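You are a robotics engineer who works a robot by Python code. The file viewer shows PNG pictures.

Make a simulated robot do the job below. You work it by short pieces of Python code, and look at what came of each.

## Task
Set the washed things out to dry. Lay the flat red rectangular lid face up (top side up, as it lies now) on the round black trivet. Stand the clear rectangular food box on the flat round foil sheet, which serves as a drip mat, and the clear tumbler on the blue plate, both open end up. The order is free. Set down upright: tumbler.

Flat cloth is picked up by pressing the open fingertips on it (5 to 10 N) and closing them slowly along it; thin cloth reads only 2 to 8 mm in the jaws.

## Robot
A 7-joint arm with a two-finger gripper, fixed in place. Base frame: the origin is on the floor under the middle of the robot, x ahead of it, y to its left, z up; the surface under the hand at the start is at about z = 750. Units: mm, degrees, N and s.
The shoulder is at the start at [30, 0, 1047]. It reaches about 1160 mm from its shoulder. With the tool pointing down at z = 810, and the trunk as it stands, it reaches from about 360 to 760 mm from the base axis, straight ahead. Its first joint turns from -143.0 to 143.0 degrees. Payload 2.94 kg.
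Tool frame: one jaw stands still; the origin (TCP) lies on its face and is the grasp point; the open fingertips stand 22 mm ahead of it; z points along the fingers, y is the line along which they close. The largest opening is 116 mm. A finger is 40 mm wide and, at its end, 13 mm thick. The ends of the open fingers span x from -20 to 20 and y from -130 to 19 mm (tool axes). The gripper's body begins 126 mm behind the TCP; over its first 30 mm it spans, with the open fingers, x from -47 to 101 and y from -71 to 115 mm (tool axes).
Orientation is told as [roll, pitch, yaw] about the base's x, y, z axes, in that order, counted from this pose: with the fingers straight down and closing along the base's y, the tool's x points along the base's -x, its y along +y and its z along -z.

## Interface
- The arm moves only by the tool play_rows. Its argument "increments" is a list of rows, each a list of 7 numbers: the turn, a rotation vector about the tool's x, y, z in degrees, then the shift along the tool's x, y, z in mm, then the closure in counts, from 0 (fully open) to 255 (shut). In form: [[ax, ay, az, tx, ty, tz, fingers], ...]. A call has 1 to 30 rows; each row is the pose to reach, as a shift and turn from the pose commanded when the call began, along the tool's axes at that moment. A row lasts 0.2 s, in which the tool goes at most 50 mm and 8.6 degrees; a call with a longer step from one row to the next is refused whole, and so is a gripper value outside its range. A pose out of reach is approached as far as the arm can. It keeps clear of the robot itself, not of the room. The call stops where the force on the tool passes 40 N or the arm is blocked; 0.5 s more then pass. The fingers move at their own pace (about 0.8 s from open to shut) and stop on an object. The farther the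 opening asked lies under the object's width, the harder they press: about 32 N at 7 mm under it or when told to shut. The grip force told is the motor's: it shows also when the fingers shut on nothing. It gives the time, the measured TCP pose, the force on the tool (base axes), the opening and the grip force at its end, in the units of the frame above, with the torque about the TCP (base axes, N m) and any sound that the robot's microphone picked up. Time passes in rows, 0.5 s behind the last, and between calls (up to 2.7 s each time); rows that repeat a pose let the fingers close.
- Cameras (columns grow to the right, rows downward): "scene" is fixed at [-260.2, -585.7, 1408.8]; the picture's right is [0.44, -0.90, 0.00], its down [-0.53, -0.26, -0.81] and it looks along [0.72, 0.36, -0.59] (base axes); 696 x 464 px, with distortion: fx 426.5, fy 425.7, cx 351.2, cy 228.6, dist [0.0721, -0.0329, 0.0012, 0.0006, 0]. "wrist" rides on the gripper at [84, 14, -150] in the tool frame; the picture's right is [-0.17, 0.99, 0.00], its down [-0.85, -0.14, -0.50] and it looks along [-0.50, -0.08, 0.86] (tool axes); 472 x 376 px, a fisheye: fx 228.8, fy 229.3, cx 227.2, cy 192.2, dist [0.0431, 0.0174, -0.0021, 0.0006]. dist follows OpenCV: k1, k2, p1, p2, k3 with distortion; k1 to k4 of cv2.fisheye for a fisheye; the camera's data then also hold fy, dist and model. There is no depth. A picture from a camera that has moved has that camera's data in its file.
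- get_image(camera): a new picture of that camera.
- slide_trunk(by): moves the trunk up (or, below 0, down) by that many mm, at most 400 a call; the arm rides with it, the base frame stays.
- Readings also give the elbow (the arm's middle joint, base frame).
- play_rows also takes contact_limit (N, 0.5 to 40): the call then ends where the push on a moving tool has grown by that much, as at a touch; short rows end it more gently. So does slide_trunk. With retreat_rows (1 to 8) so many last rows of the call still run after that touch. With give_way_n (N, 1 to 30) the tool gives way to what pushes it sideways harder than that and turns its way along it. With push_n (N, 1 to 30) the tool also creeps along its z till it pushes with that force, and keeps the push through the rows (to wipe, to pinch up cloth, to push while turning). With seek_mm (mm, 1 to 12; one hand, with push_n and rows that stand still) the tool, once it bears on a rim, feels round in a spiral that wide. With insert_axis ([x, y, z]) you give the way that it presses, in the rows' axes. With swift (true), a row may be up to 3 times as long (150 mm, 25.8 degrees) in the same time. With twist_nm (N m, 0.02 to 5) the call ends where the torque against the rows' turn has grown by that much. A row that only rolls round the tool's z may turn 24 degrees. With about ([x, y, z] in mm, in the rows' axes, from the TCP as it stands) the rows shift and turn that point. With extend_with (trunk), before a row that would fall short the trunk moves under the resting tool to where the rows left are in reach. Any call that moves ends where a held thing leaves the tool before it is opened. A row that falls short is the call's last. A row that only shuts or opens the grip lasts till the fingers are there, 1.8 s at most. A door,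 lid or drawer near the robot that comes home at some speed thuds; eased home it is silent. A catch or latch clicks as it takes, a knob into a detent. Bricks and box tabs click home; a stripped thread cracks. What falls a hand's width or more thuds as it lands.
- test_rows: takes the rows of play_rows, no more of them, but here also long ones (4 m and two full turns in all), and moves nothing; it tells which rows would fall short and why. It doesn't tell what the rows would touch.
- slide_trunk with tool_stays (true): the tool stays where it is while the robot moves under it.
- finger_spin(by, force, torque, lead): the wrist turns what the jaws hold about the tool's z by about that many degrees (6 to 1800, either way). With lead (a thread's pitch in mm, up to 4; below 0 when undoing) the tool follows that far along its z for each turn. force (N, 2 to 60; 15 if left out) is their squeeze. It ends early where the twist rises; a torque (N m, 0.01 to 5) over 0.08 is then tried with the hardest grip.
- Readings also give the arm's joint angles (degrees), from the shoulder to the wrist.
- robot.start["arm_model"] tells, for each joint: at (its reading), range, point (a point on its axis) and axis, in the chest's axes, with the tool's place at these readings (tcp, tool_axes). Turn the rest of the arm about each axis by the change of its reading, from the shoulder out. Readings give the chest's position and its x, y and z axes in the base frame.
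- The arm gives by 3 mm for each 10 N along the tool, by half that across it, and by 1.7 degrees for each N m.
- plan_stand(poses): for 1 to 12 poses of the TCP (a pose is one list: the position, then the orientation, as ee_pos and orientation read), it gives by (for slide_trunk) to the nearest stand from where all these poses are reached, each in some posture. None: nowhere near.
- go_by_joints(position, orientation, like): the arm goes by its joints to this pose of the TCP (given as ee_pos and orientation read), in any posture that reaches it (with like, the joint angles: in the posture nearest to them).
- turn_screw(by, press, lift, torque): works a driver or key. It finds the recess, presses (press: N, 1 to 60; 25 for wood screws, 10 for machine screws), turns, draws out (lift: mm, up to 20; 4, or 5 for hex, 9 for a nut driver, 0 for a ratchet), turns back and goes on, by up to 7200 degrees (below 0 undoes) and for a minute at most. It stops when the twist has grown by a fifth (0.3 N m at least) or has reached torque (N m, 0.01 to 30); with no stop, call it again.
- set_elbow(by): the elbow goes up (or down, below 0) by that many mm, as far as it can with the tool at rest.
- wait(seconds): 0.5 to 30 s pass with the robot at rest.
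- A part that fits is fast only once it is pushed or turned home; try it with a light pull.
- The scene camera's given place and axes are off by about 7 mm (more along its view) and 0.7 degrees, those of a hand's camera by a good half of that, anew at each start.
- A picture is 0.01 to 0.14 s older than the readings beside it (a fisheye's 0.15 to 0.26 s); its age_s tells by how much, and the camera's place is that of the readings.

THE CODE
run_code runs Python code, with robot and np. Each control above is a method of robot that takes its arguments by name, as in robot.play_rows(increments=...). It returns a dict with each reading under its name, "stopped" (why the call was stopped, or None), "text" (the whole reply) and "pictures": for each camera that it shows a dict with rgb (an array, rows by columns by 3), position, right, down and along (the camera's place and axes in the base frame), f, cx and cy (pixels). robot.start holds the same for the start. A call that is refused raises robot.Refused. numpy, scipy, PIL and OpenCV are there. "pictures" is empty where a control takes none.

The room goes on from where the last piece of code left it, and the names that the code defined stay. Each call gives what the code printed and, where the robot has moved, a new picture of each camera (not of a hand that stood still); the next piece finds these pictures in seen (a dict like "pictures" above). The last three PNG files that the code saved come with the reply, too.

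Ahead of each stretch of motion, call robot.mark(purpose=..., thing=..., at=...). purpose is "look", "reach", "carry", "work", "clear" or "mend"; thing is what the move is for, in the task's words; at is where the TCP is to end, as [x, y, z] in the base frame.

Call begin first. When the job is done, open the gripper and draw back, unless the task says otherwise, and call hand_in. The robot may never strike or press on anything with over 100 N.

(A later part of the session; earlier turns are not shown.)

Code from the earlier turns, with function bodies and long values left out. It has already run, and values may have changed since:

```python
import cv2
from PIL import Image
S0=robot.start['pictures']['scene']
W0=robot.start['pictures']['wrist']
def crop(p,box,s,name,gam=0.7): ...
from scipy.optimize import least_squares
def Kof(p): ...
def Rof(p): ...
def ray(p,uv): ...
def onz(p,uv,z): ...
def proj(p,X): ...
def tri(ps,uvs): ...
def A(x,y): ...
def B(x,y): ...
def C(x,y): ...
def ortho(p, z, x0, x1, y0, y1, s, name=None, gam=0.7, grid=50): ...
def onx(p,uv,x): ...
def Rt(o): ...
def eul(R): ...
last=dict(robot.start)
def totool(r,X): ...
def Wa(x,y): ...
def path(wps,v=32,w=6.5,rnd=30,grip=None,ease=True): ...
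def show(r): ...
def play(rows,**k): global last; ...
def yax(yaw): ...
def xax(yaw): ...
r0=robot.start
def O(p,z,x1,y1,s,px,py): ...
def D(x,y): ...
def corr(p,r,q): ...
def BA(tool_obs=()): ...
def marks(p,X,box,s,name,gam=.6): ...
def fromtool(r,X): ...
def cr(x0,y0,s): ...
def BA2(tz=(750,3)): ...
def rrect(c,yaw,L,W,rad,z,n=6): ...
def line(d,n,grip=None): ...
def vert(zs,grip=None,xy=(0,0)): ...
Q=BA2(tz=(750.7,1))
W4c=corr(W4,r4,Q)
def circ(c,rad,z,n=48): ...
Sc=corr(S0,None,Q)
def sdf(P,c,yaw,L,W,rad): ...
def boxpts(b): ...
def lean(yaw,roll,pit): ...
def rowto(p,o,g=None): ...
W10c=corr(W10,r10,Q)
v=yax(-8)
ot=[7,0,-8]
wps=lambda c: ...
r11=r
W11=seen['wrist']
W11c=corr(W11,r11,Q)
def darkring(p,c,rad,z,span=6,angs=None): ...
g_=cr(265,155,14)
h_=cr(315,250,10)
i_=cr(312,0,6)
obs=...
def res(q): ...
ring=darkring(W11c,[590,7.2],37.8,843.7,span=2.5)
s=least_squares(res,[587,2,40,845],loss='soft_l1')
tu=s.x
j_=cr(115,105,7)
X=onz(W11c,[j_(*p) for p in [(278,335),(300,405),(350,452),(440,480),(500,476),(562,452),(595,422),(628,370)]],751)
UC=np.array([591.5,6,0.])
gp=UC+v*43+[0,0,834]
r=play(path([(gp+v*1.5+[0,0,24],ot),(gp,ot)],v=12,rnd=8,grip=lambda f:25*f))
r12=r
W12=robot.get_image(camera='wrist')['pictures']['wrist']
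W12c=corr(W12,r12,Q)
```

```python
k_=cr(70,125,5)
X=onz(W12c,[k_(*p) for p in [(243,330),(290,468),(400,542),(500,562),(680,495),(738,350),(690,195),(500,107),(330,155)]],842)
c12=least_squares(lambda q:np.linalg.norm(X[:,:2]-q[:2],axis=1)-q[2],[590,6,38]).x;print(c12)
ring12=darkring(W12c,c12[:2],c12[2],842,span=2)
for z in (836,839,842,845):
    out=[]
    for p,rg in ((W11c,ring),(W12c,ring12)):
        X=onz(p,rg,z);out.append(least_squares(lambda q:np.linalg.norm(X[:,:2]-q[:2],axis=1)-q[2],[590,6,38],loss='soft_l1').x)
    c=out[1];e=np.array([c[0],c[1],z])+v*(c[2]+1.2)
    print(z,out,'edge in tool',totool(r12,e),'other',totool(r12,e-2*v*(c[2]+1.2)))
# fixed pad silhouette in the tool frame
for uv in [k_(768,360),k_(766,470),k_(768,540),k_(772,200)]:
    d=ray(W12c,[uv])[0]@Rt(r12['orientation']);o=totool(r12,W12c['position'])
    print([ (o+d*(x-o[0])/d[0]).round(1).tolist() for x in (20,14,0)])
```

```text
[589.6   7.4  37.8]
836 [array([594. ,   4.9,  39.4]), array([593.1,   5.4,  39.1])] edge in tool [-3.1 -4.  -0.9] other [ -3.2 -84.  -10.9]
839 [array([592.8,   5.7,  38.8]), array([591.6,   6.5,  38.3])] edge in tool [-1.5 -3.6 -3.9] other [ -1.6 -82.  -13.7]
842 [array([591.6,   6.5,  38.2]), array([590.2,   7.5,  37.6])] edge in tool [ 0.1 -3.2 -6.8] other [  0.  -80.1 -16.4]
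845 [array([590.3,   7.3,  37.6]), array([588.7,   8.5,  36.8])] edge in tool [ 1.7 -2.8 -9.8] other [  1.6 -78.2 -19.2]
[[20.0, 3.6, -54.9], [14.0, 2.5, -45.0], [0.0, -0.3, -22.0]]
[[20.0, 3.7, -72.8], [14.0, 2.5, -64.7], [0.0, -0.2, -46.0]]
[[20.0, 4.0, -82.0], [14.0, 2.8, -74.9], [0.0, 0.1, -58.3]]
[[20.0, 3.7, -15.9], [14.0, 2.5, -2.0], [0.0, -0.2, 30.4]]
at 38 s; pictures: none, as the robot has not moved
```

```python
d=-v*4.3+xax(-8)*0.5
rows=[vert([-1.5*f],grip=g,xy=(d*f)[:2])[0] for g,f in ((34,.5),(44,1),(54,1),(63,1),(72,1),(80,1),(80,1))]
r=play(rows);r13=r
W13=robot.get_image(camera='wrist')['pictures']['wrist'];W13c=corr(W13,r13,Q)
marks(W13c,np.r_[circ([590.8,7],38.3,841)],(70,115,270,285),5,'a.png')
crop(robot.get_image(camera='scene')['pictures']['scene'],(245,130,335,220),10,'c.png',.6)
```

```text
time: 40.7
ee_pos: [596.8, 45.1, 833.9]
orientation: [6.8, 0.2, -8.0]
force: [-0.1, -0.5, 0.7]
mean force: [-0.17, -0.19, 0.25]
torque: [0.03, -0.01, -0.01]
finger_gap: 82.7
finger_force: 17.2
joint angles: [3.7, 19.4, -4.3, 20.5, 17.8, 13.2, -2.1]
elbow: [462.6, 5.6, 1324.8]
joints allow a turn about the tool's z of: [170.0, -180.0]
trunk travel left (down, up): [-224.0, 266.0]
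chest position: [1.3, 0.1, 1131.3]
chest axes: [[1.0, 0.0, -0.0022], [0.0, 1.0, 0.0], [0.0022, 0.0, 1.0]]
at 41 s; pictures: scene, wrist, a.png, c.png
```

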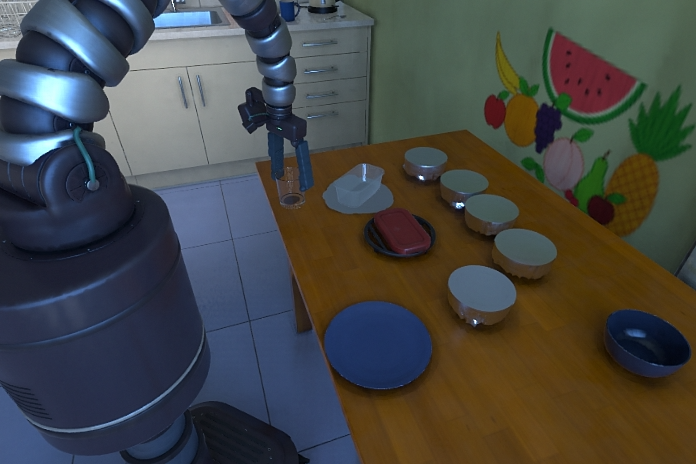

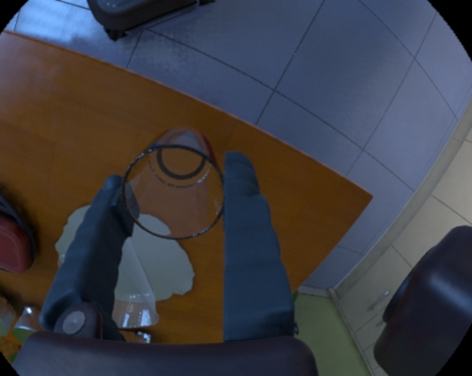

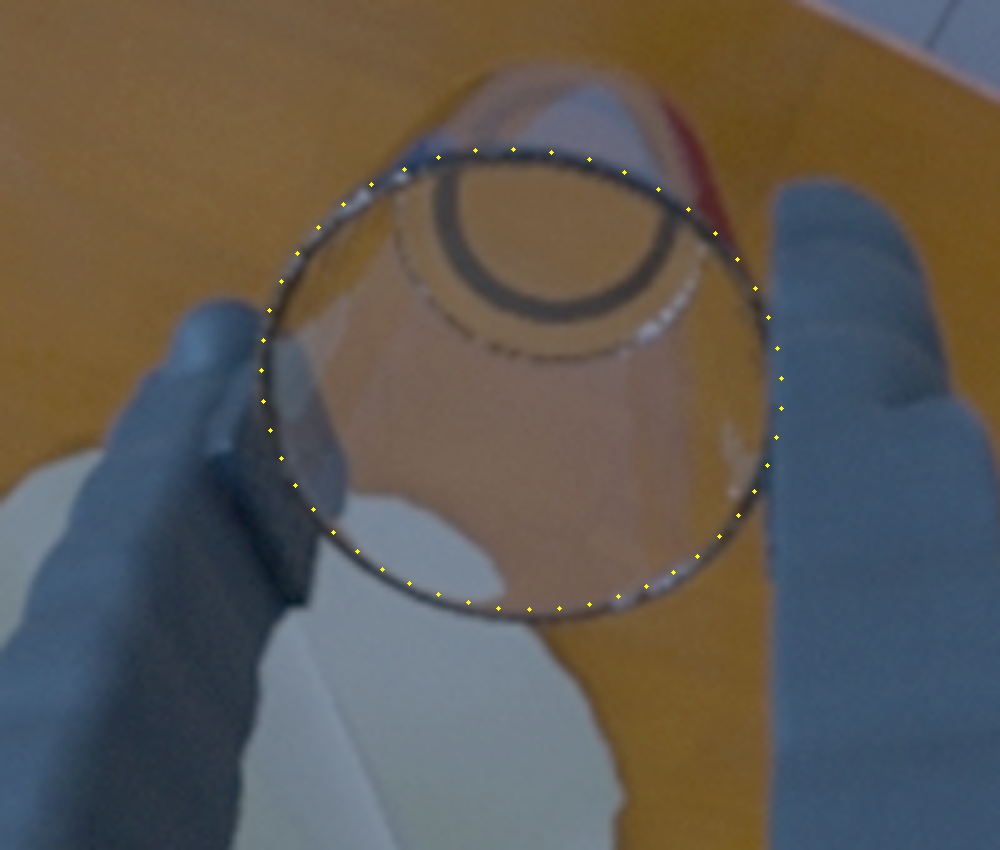

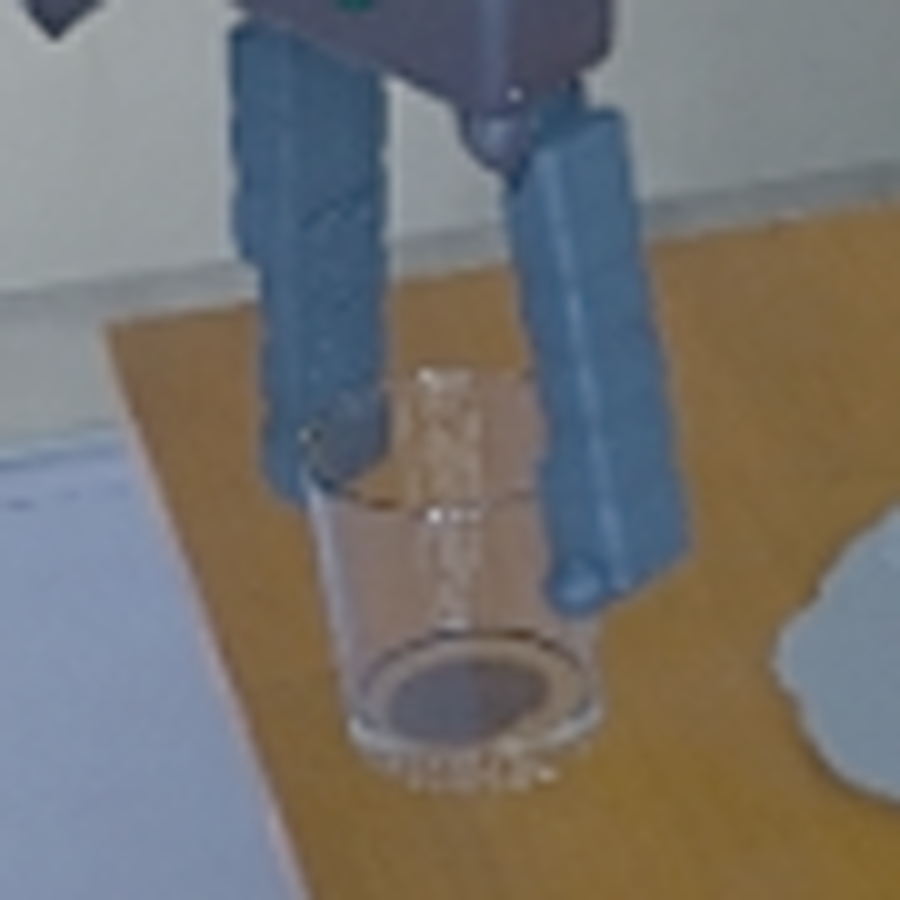

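```python
cur=np.array(last['ee_pos']);PC=np.array([232.3,-405.8,0]);op=[6.8,0.1,-50];o0=[6.8,0.1,-8]
pp=PC+yax(-50)*38.5+[0,0,860]
robot.mark(purpose='carry',thing='clear tumbler',at=(pp-[0,0,19]).tolist())
rows=path([(cur+[-2,-2,58],o0),([465,-190,895],[6.8,.1,-29]),(pp+[6,6,34],op),(pp,op)],v=30,rnd=28)
t=robot.test_rows(increments=rows)['text'];print(pp,len(rows),t)
if 'every row' in t: r=play(rows);r14=r
```

```text
[ 261.8 -381.1  860. ] 24 every row is in reach
time: 46.6
ee_pos: [263.1, -380.4, 858.4]
orientation: [6.8, 0.4, -49.9]
force: [0.8, 0.3, -2.7]
torque: [0.14, -0.09, -0.01]
finger_gap: 82.7
finger_force: 16.6
joint angles: [61.0, 14.4, 4.2, 28.3, 0.8, 8.5, -17.5]
elbow: [187.3, -341.4, 1370.9]
joints allow a turn about the tool's z of: [220.0, -190.0]
trunk travel left (down, up): [-224.0, 266.0]
chest position: [0.7, -1.7, 1128.9]
chest axes: [[1.0, 0.0, -0.001], [0.0, 1.0, 0.0018], [0.001, -0.0018, 1.0]]
at 47 s; pictures: scene, wrist
```

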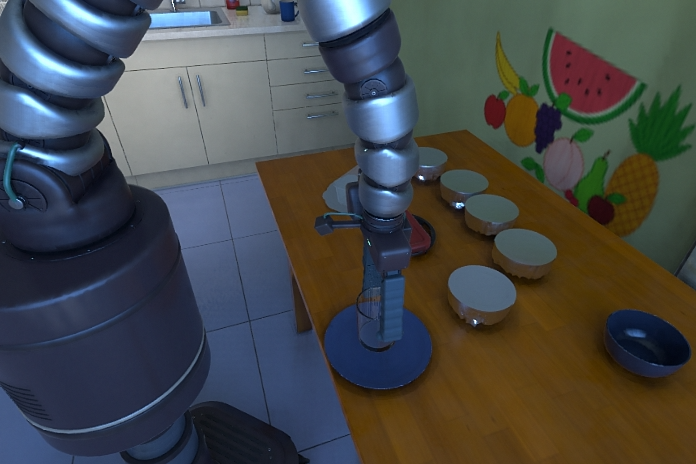

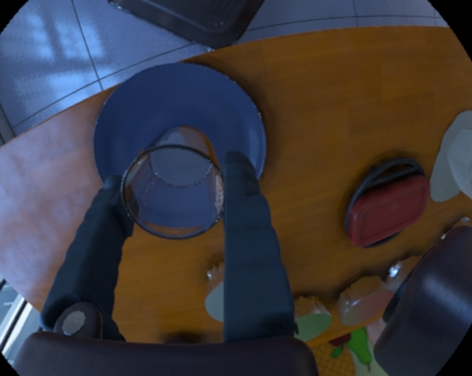

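```python
W14=seen['wrist'];S14=seen['scene'];W14c=corr(W14,r14,Q)
held=totool(r13,np.r_[circ([591,7],38.3,841,36),circ([591.5,7],34,752,24)])
pts=np.r_[fromtool(r14,held),circ(PC,100,767)]
print(fromtool(r14,held[36:]).mean(0))
marks(W14c,pts,(80,50,280,255),5,'a.png')
marks(corr(S14,None,Q),pts,(315,270,445,400),8,'b.png')
```

```text
[ 233.5 -405.   776.5]
at 47 s; pictures: a.png, b.png
```

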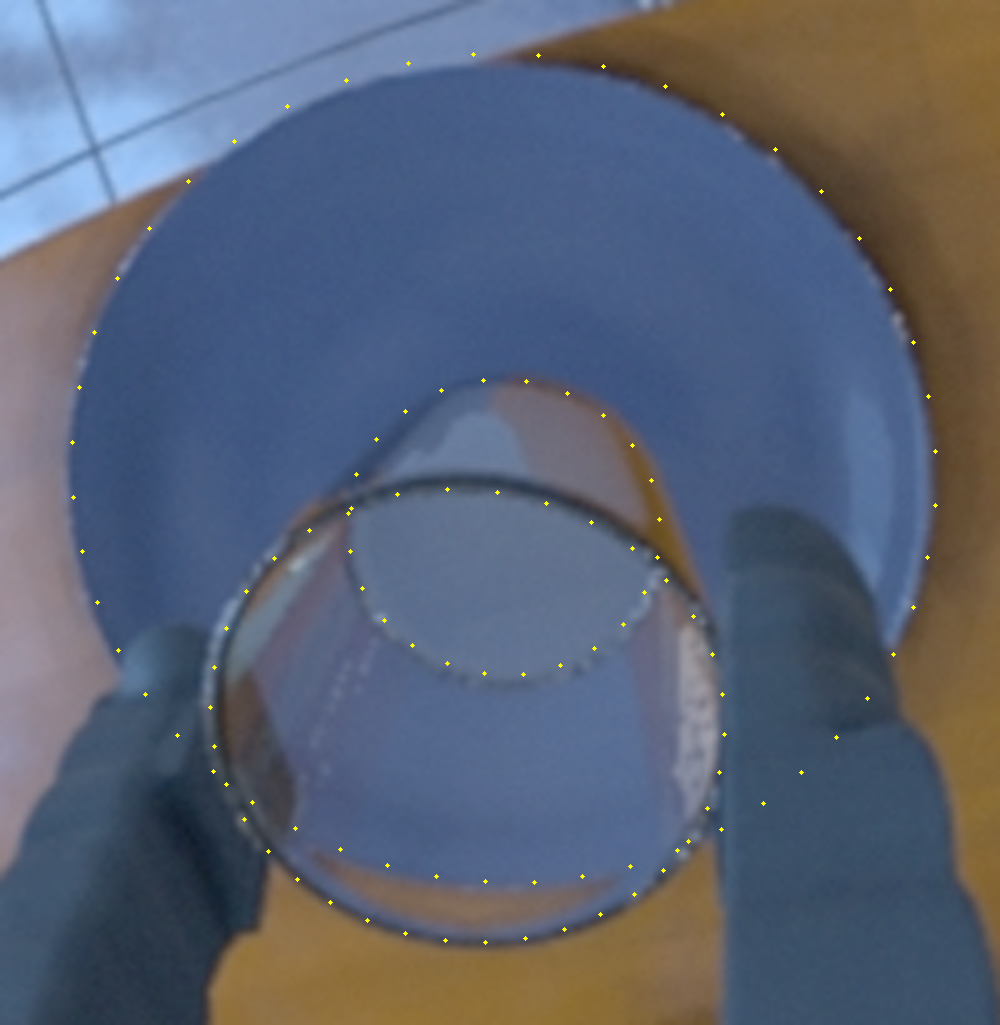

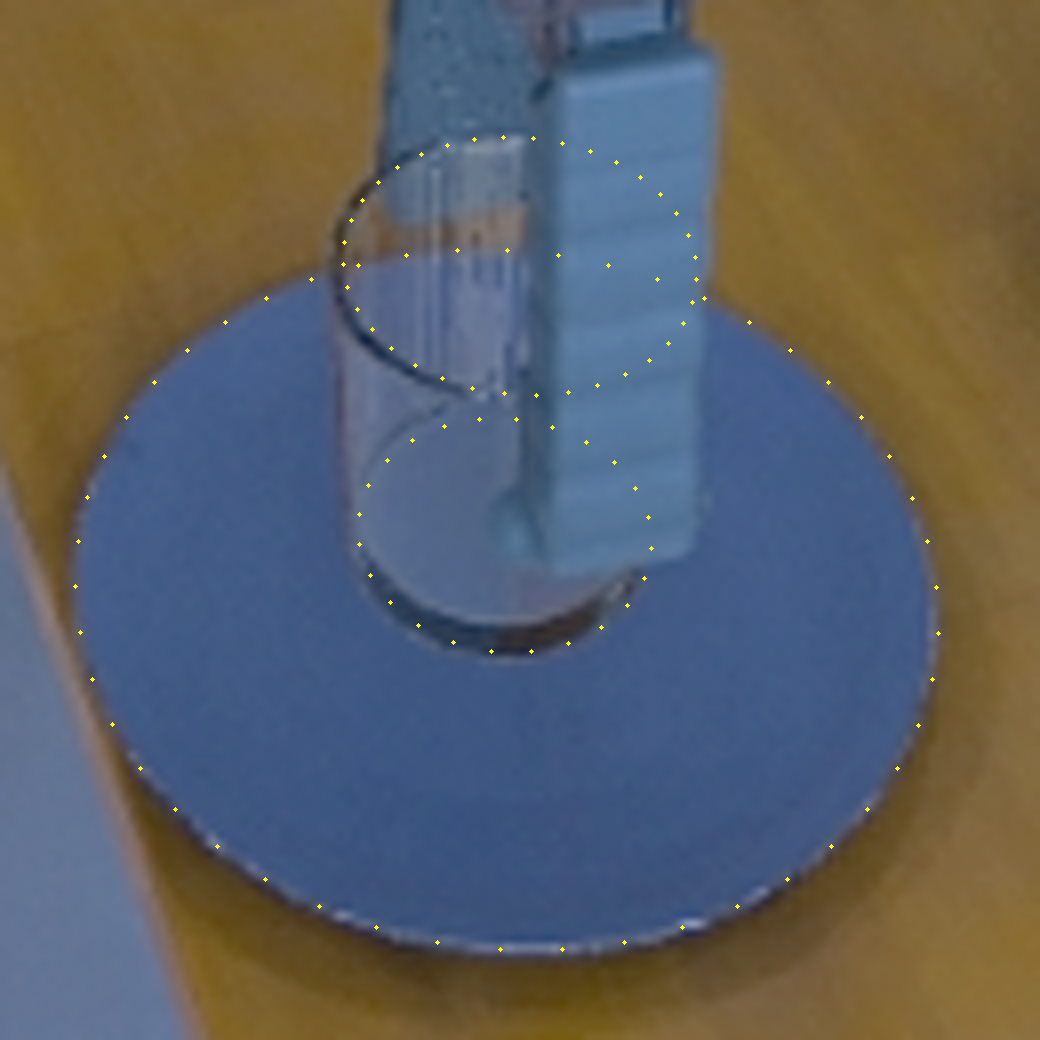

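```python
z0=last['ee_pos'][2]
zs=[855,851,848,846]+list(np.arange(844.5,831,-1.2))
r=play(vert([z-z0 for z in zs]),contact_limit=2.5);r15=r
S15=robot.get_image(camera='scene')['pictures']['scene']
marks(corr(S15,None,Q),fromtool(r15,held),(315,270,445,400),8,'b.png')
```

```text
time: 49.1
ee_pos: [263.9, -383.1, 840.9]
orientation: [6.8, 0.5, -49.9]
force: [-0.1, -0.3, -2.2]
torque: [0.04, -0.06, -0.03]
finger_gap: 82.7
finger_force: 16.9
joint angles: [60.8, 15.3, 4.5, 28.1, 0.4, 7.8, -17.6]
elbow: [187.5, -348.4, 1356.8]
joints allow a turn about the tool's z of: [220.0, -190.0]
trunk travel left (down, up): [-225.0, 265.0]
chest position: [0.7, -1.9, 1128.9]
chest axes: [[1.0, 0.0, -0.001], [0.0, 1.0, 0.0019], [0.001, -0.0019, 1.0]]
stopped in row 10: the force on the tool changed by as much as was asked; the commanded pose now lies on the row's line, as far along as the tool got
at 49 s; pictures: scene, wrist, b.png
```

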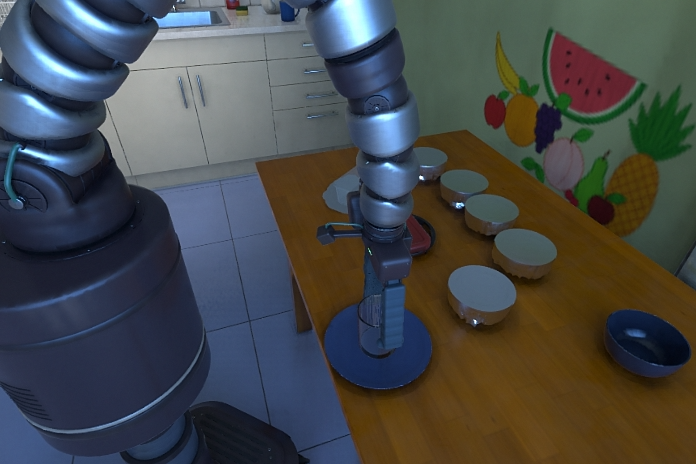

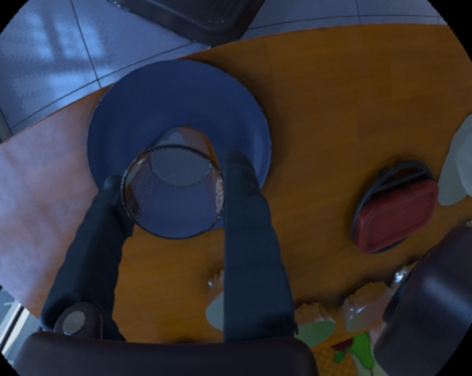

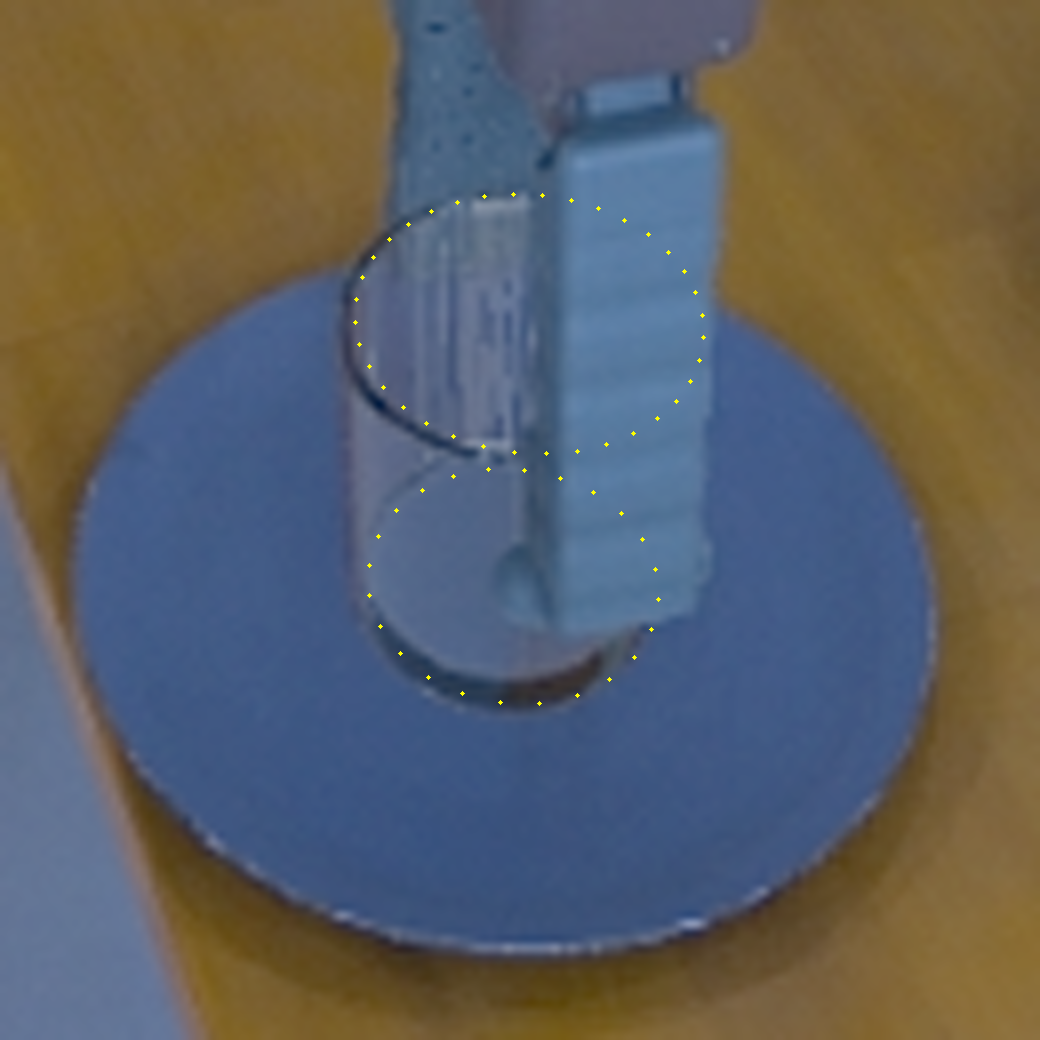

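```python
r=play(vert([-1.0,-1.0,-1.0]))
```

```text
time: 49.7
ee_pos: [263.9, -383.1, 840.9]
orientation: [6.8, 0.5, -49.9]
force: [-0.4, -0.3, -2.0]
mean force: [0.15, -0.2, -1.9]
torque: [0.03, -0.07, 0.03]
finger_gap: 82.7
finger_force: 16.5
joint angles: [60.8, 15.3, 4.5, 28.1, 0.4, 7.8, -17.6]
elbow: [187.5, -348.4, 1356.8]
joints allow a turn about the tool's z of: [220.0, -190.0]
trunk travel left (down, up): [-225.0, 265.0]
chest position: [0.7, -1.9, 1128.9]
chest axes: [[1.0, 0.0, -0.001], [0.0, 1.0, 0.0019], [0.001, -0.0019, 1.0]]
at 50 s; pictures: scene, wrist
```

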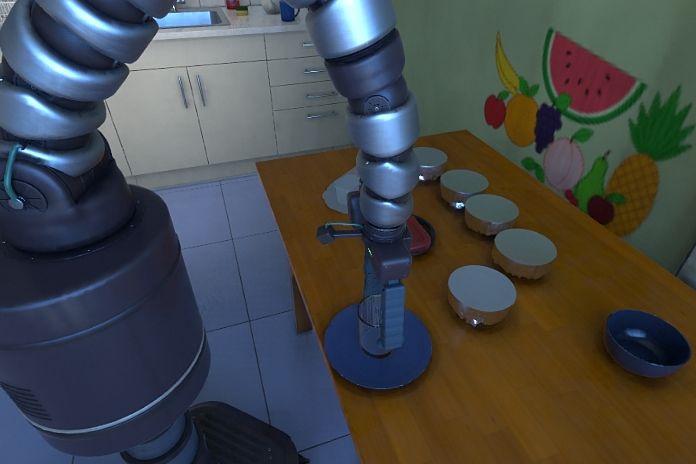

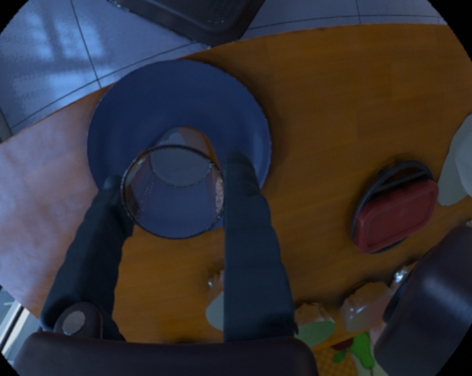

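```python
r=play(vert([-0.8,-1.5,-1.5,-1.5]))
```

```text
time: 50.6
ee_pos: [264.1, -382.8, 840.7]
orientation: [6.5, 0.4, -49.9]
force: [-0.8, 0.3, 4.7]
mean force: [-0.94, 0.56, 4.29]
torque: [-0.05, 0.0, -0.04]
finger_gap: 82.7
finger_force: 16.5
joint angles: [60.7, 15.3, 4.4, 28.2, 0.4, 7.8, -17.4]
elbow: [190.7, -350.1, 1357.7]
joints allow a turn about the tool's z of: [220.0, -190.0]
trunk travel left (down, up): [-225.0, 265.0]
chest position: [0.4, -1.5, 1129.0]
chest axes: [[1.0, 0.0, -0.0008], [0.0, 1.0, 0.0016], [0.0008, -0.0016, 1.0]]
at 51 s; pictures: scene, wrist
```

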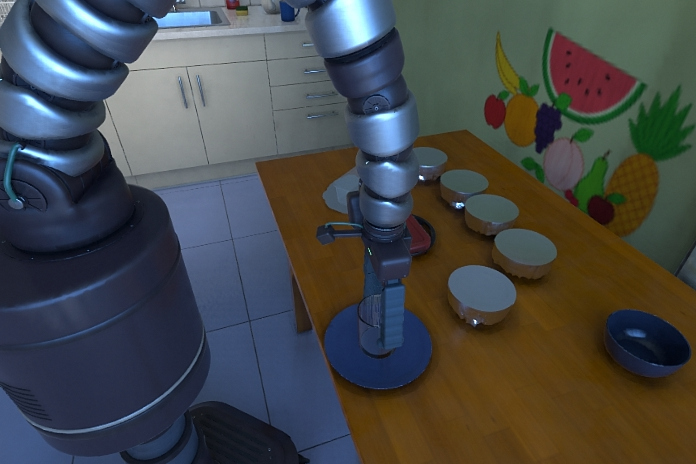

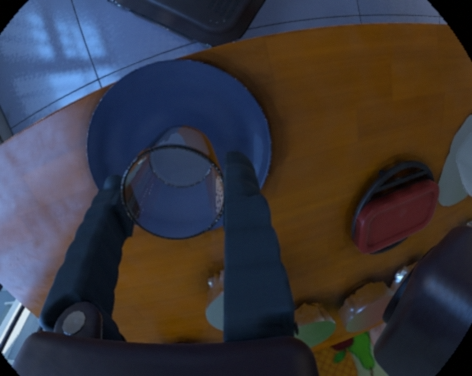

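```python
v2=yax(-50);cur=np.array(last['ee_pos'])
end=cur+v2*10+[0,0,125]
robot.mark(purpose='clear',thing='clear tumbler',at=end.tolist())
seq=[(1.0,.5,62),(1.5,2,35),(2,4.5,0),(7,7,0),(20,8,0),(42,9,0),(68,10,0),(94,10,0),(115,10,0),(125,10,0)]
r=play([vert([z],grip=g,xy=(v2*s)[:2])[0] for z,s,g in seq]);r16=r
```

```text
time: 53.2
ee_pos: [270.2, -377.5, 963.5]
orientation: [7.0, 0.4, -50.0]
force: [-0.1, -0.3, 0.7]
torque: [0.01, 0.0, -0.01]
finger_gap: 115.7
finger_force: 0.1
joint angles: [60.0, 10.1, 4.0, 27.6, -0.2, 13.7, -13.8]
elbow: [165.4, -294.2, 1452.4]
joints allow a turn about the tool's z of: [220.0, -190.0]
trunk travel left (down, up): [-225.0, 265.0]
chest position: [0.6, -1.6, 1128.9]
chest axes: [[1.0, 0.0, -0.0009], [0.0, 1.0, 0.0016], [0.0009, -0.0016, 1.0]]
at 53 s; pictures: scene, wrist
```

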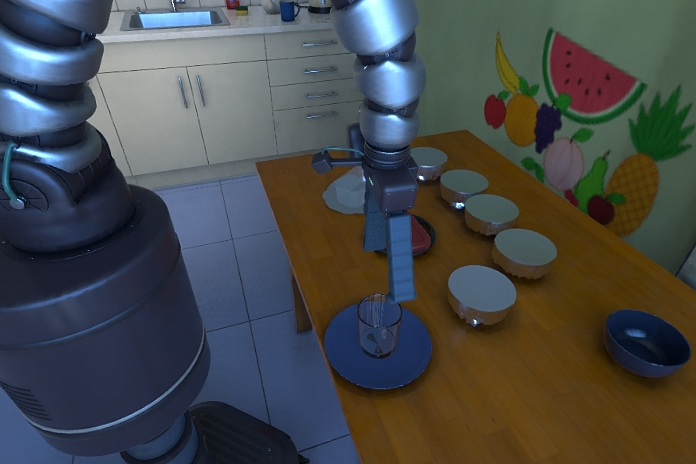

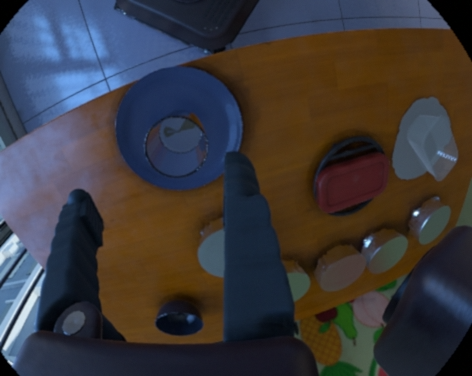

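```python
S16=seen['scene'];W16=seen['wrist']
crop(S16,(300,140,460,400),4,'a.png',.65)
crop(W16,(90,30,472,290),3,'b.png',.65)
d=np.abs(S16['rgb'].astype(int)-S0['rgb'].astype(int)).sum(2)
Image.fromarray(cv2.resize(np.clip(d*3,0,255).astype(np.uint8),None,fx=1.5,fy=1.5)).save('c.png')
```

```text
at 53 s; pictures: a.png, b.png, c.png
```

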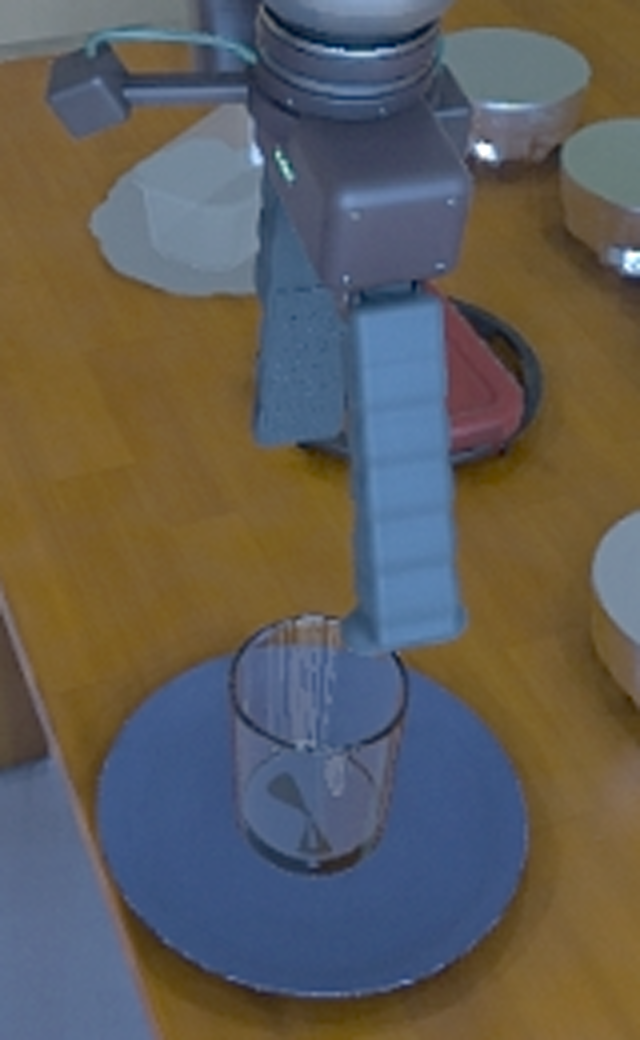

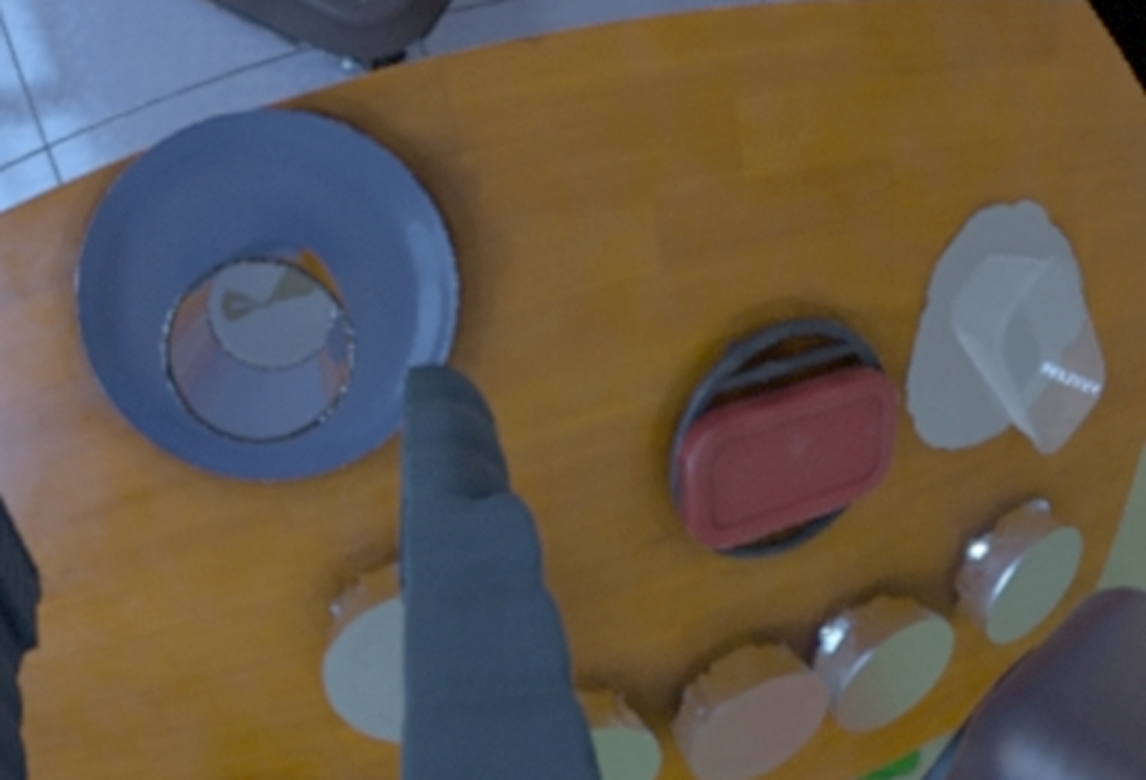

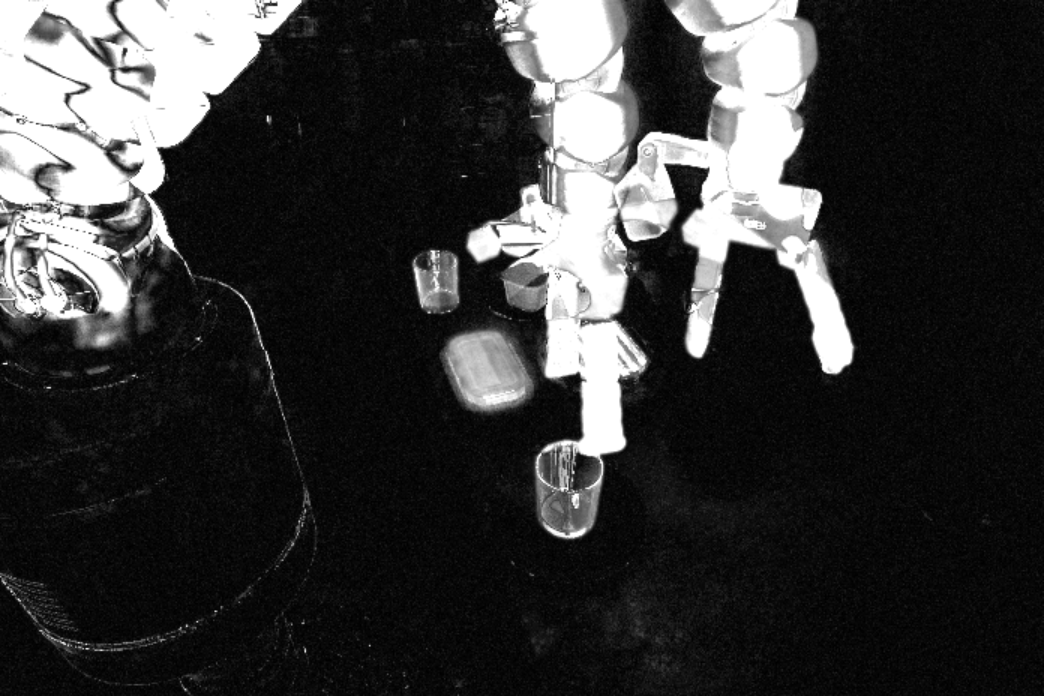

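Request:
hand_in()

```text
Handed in.
```

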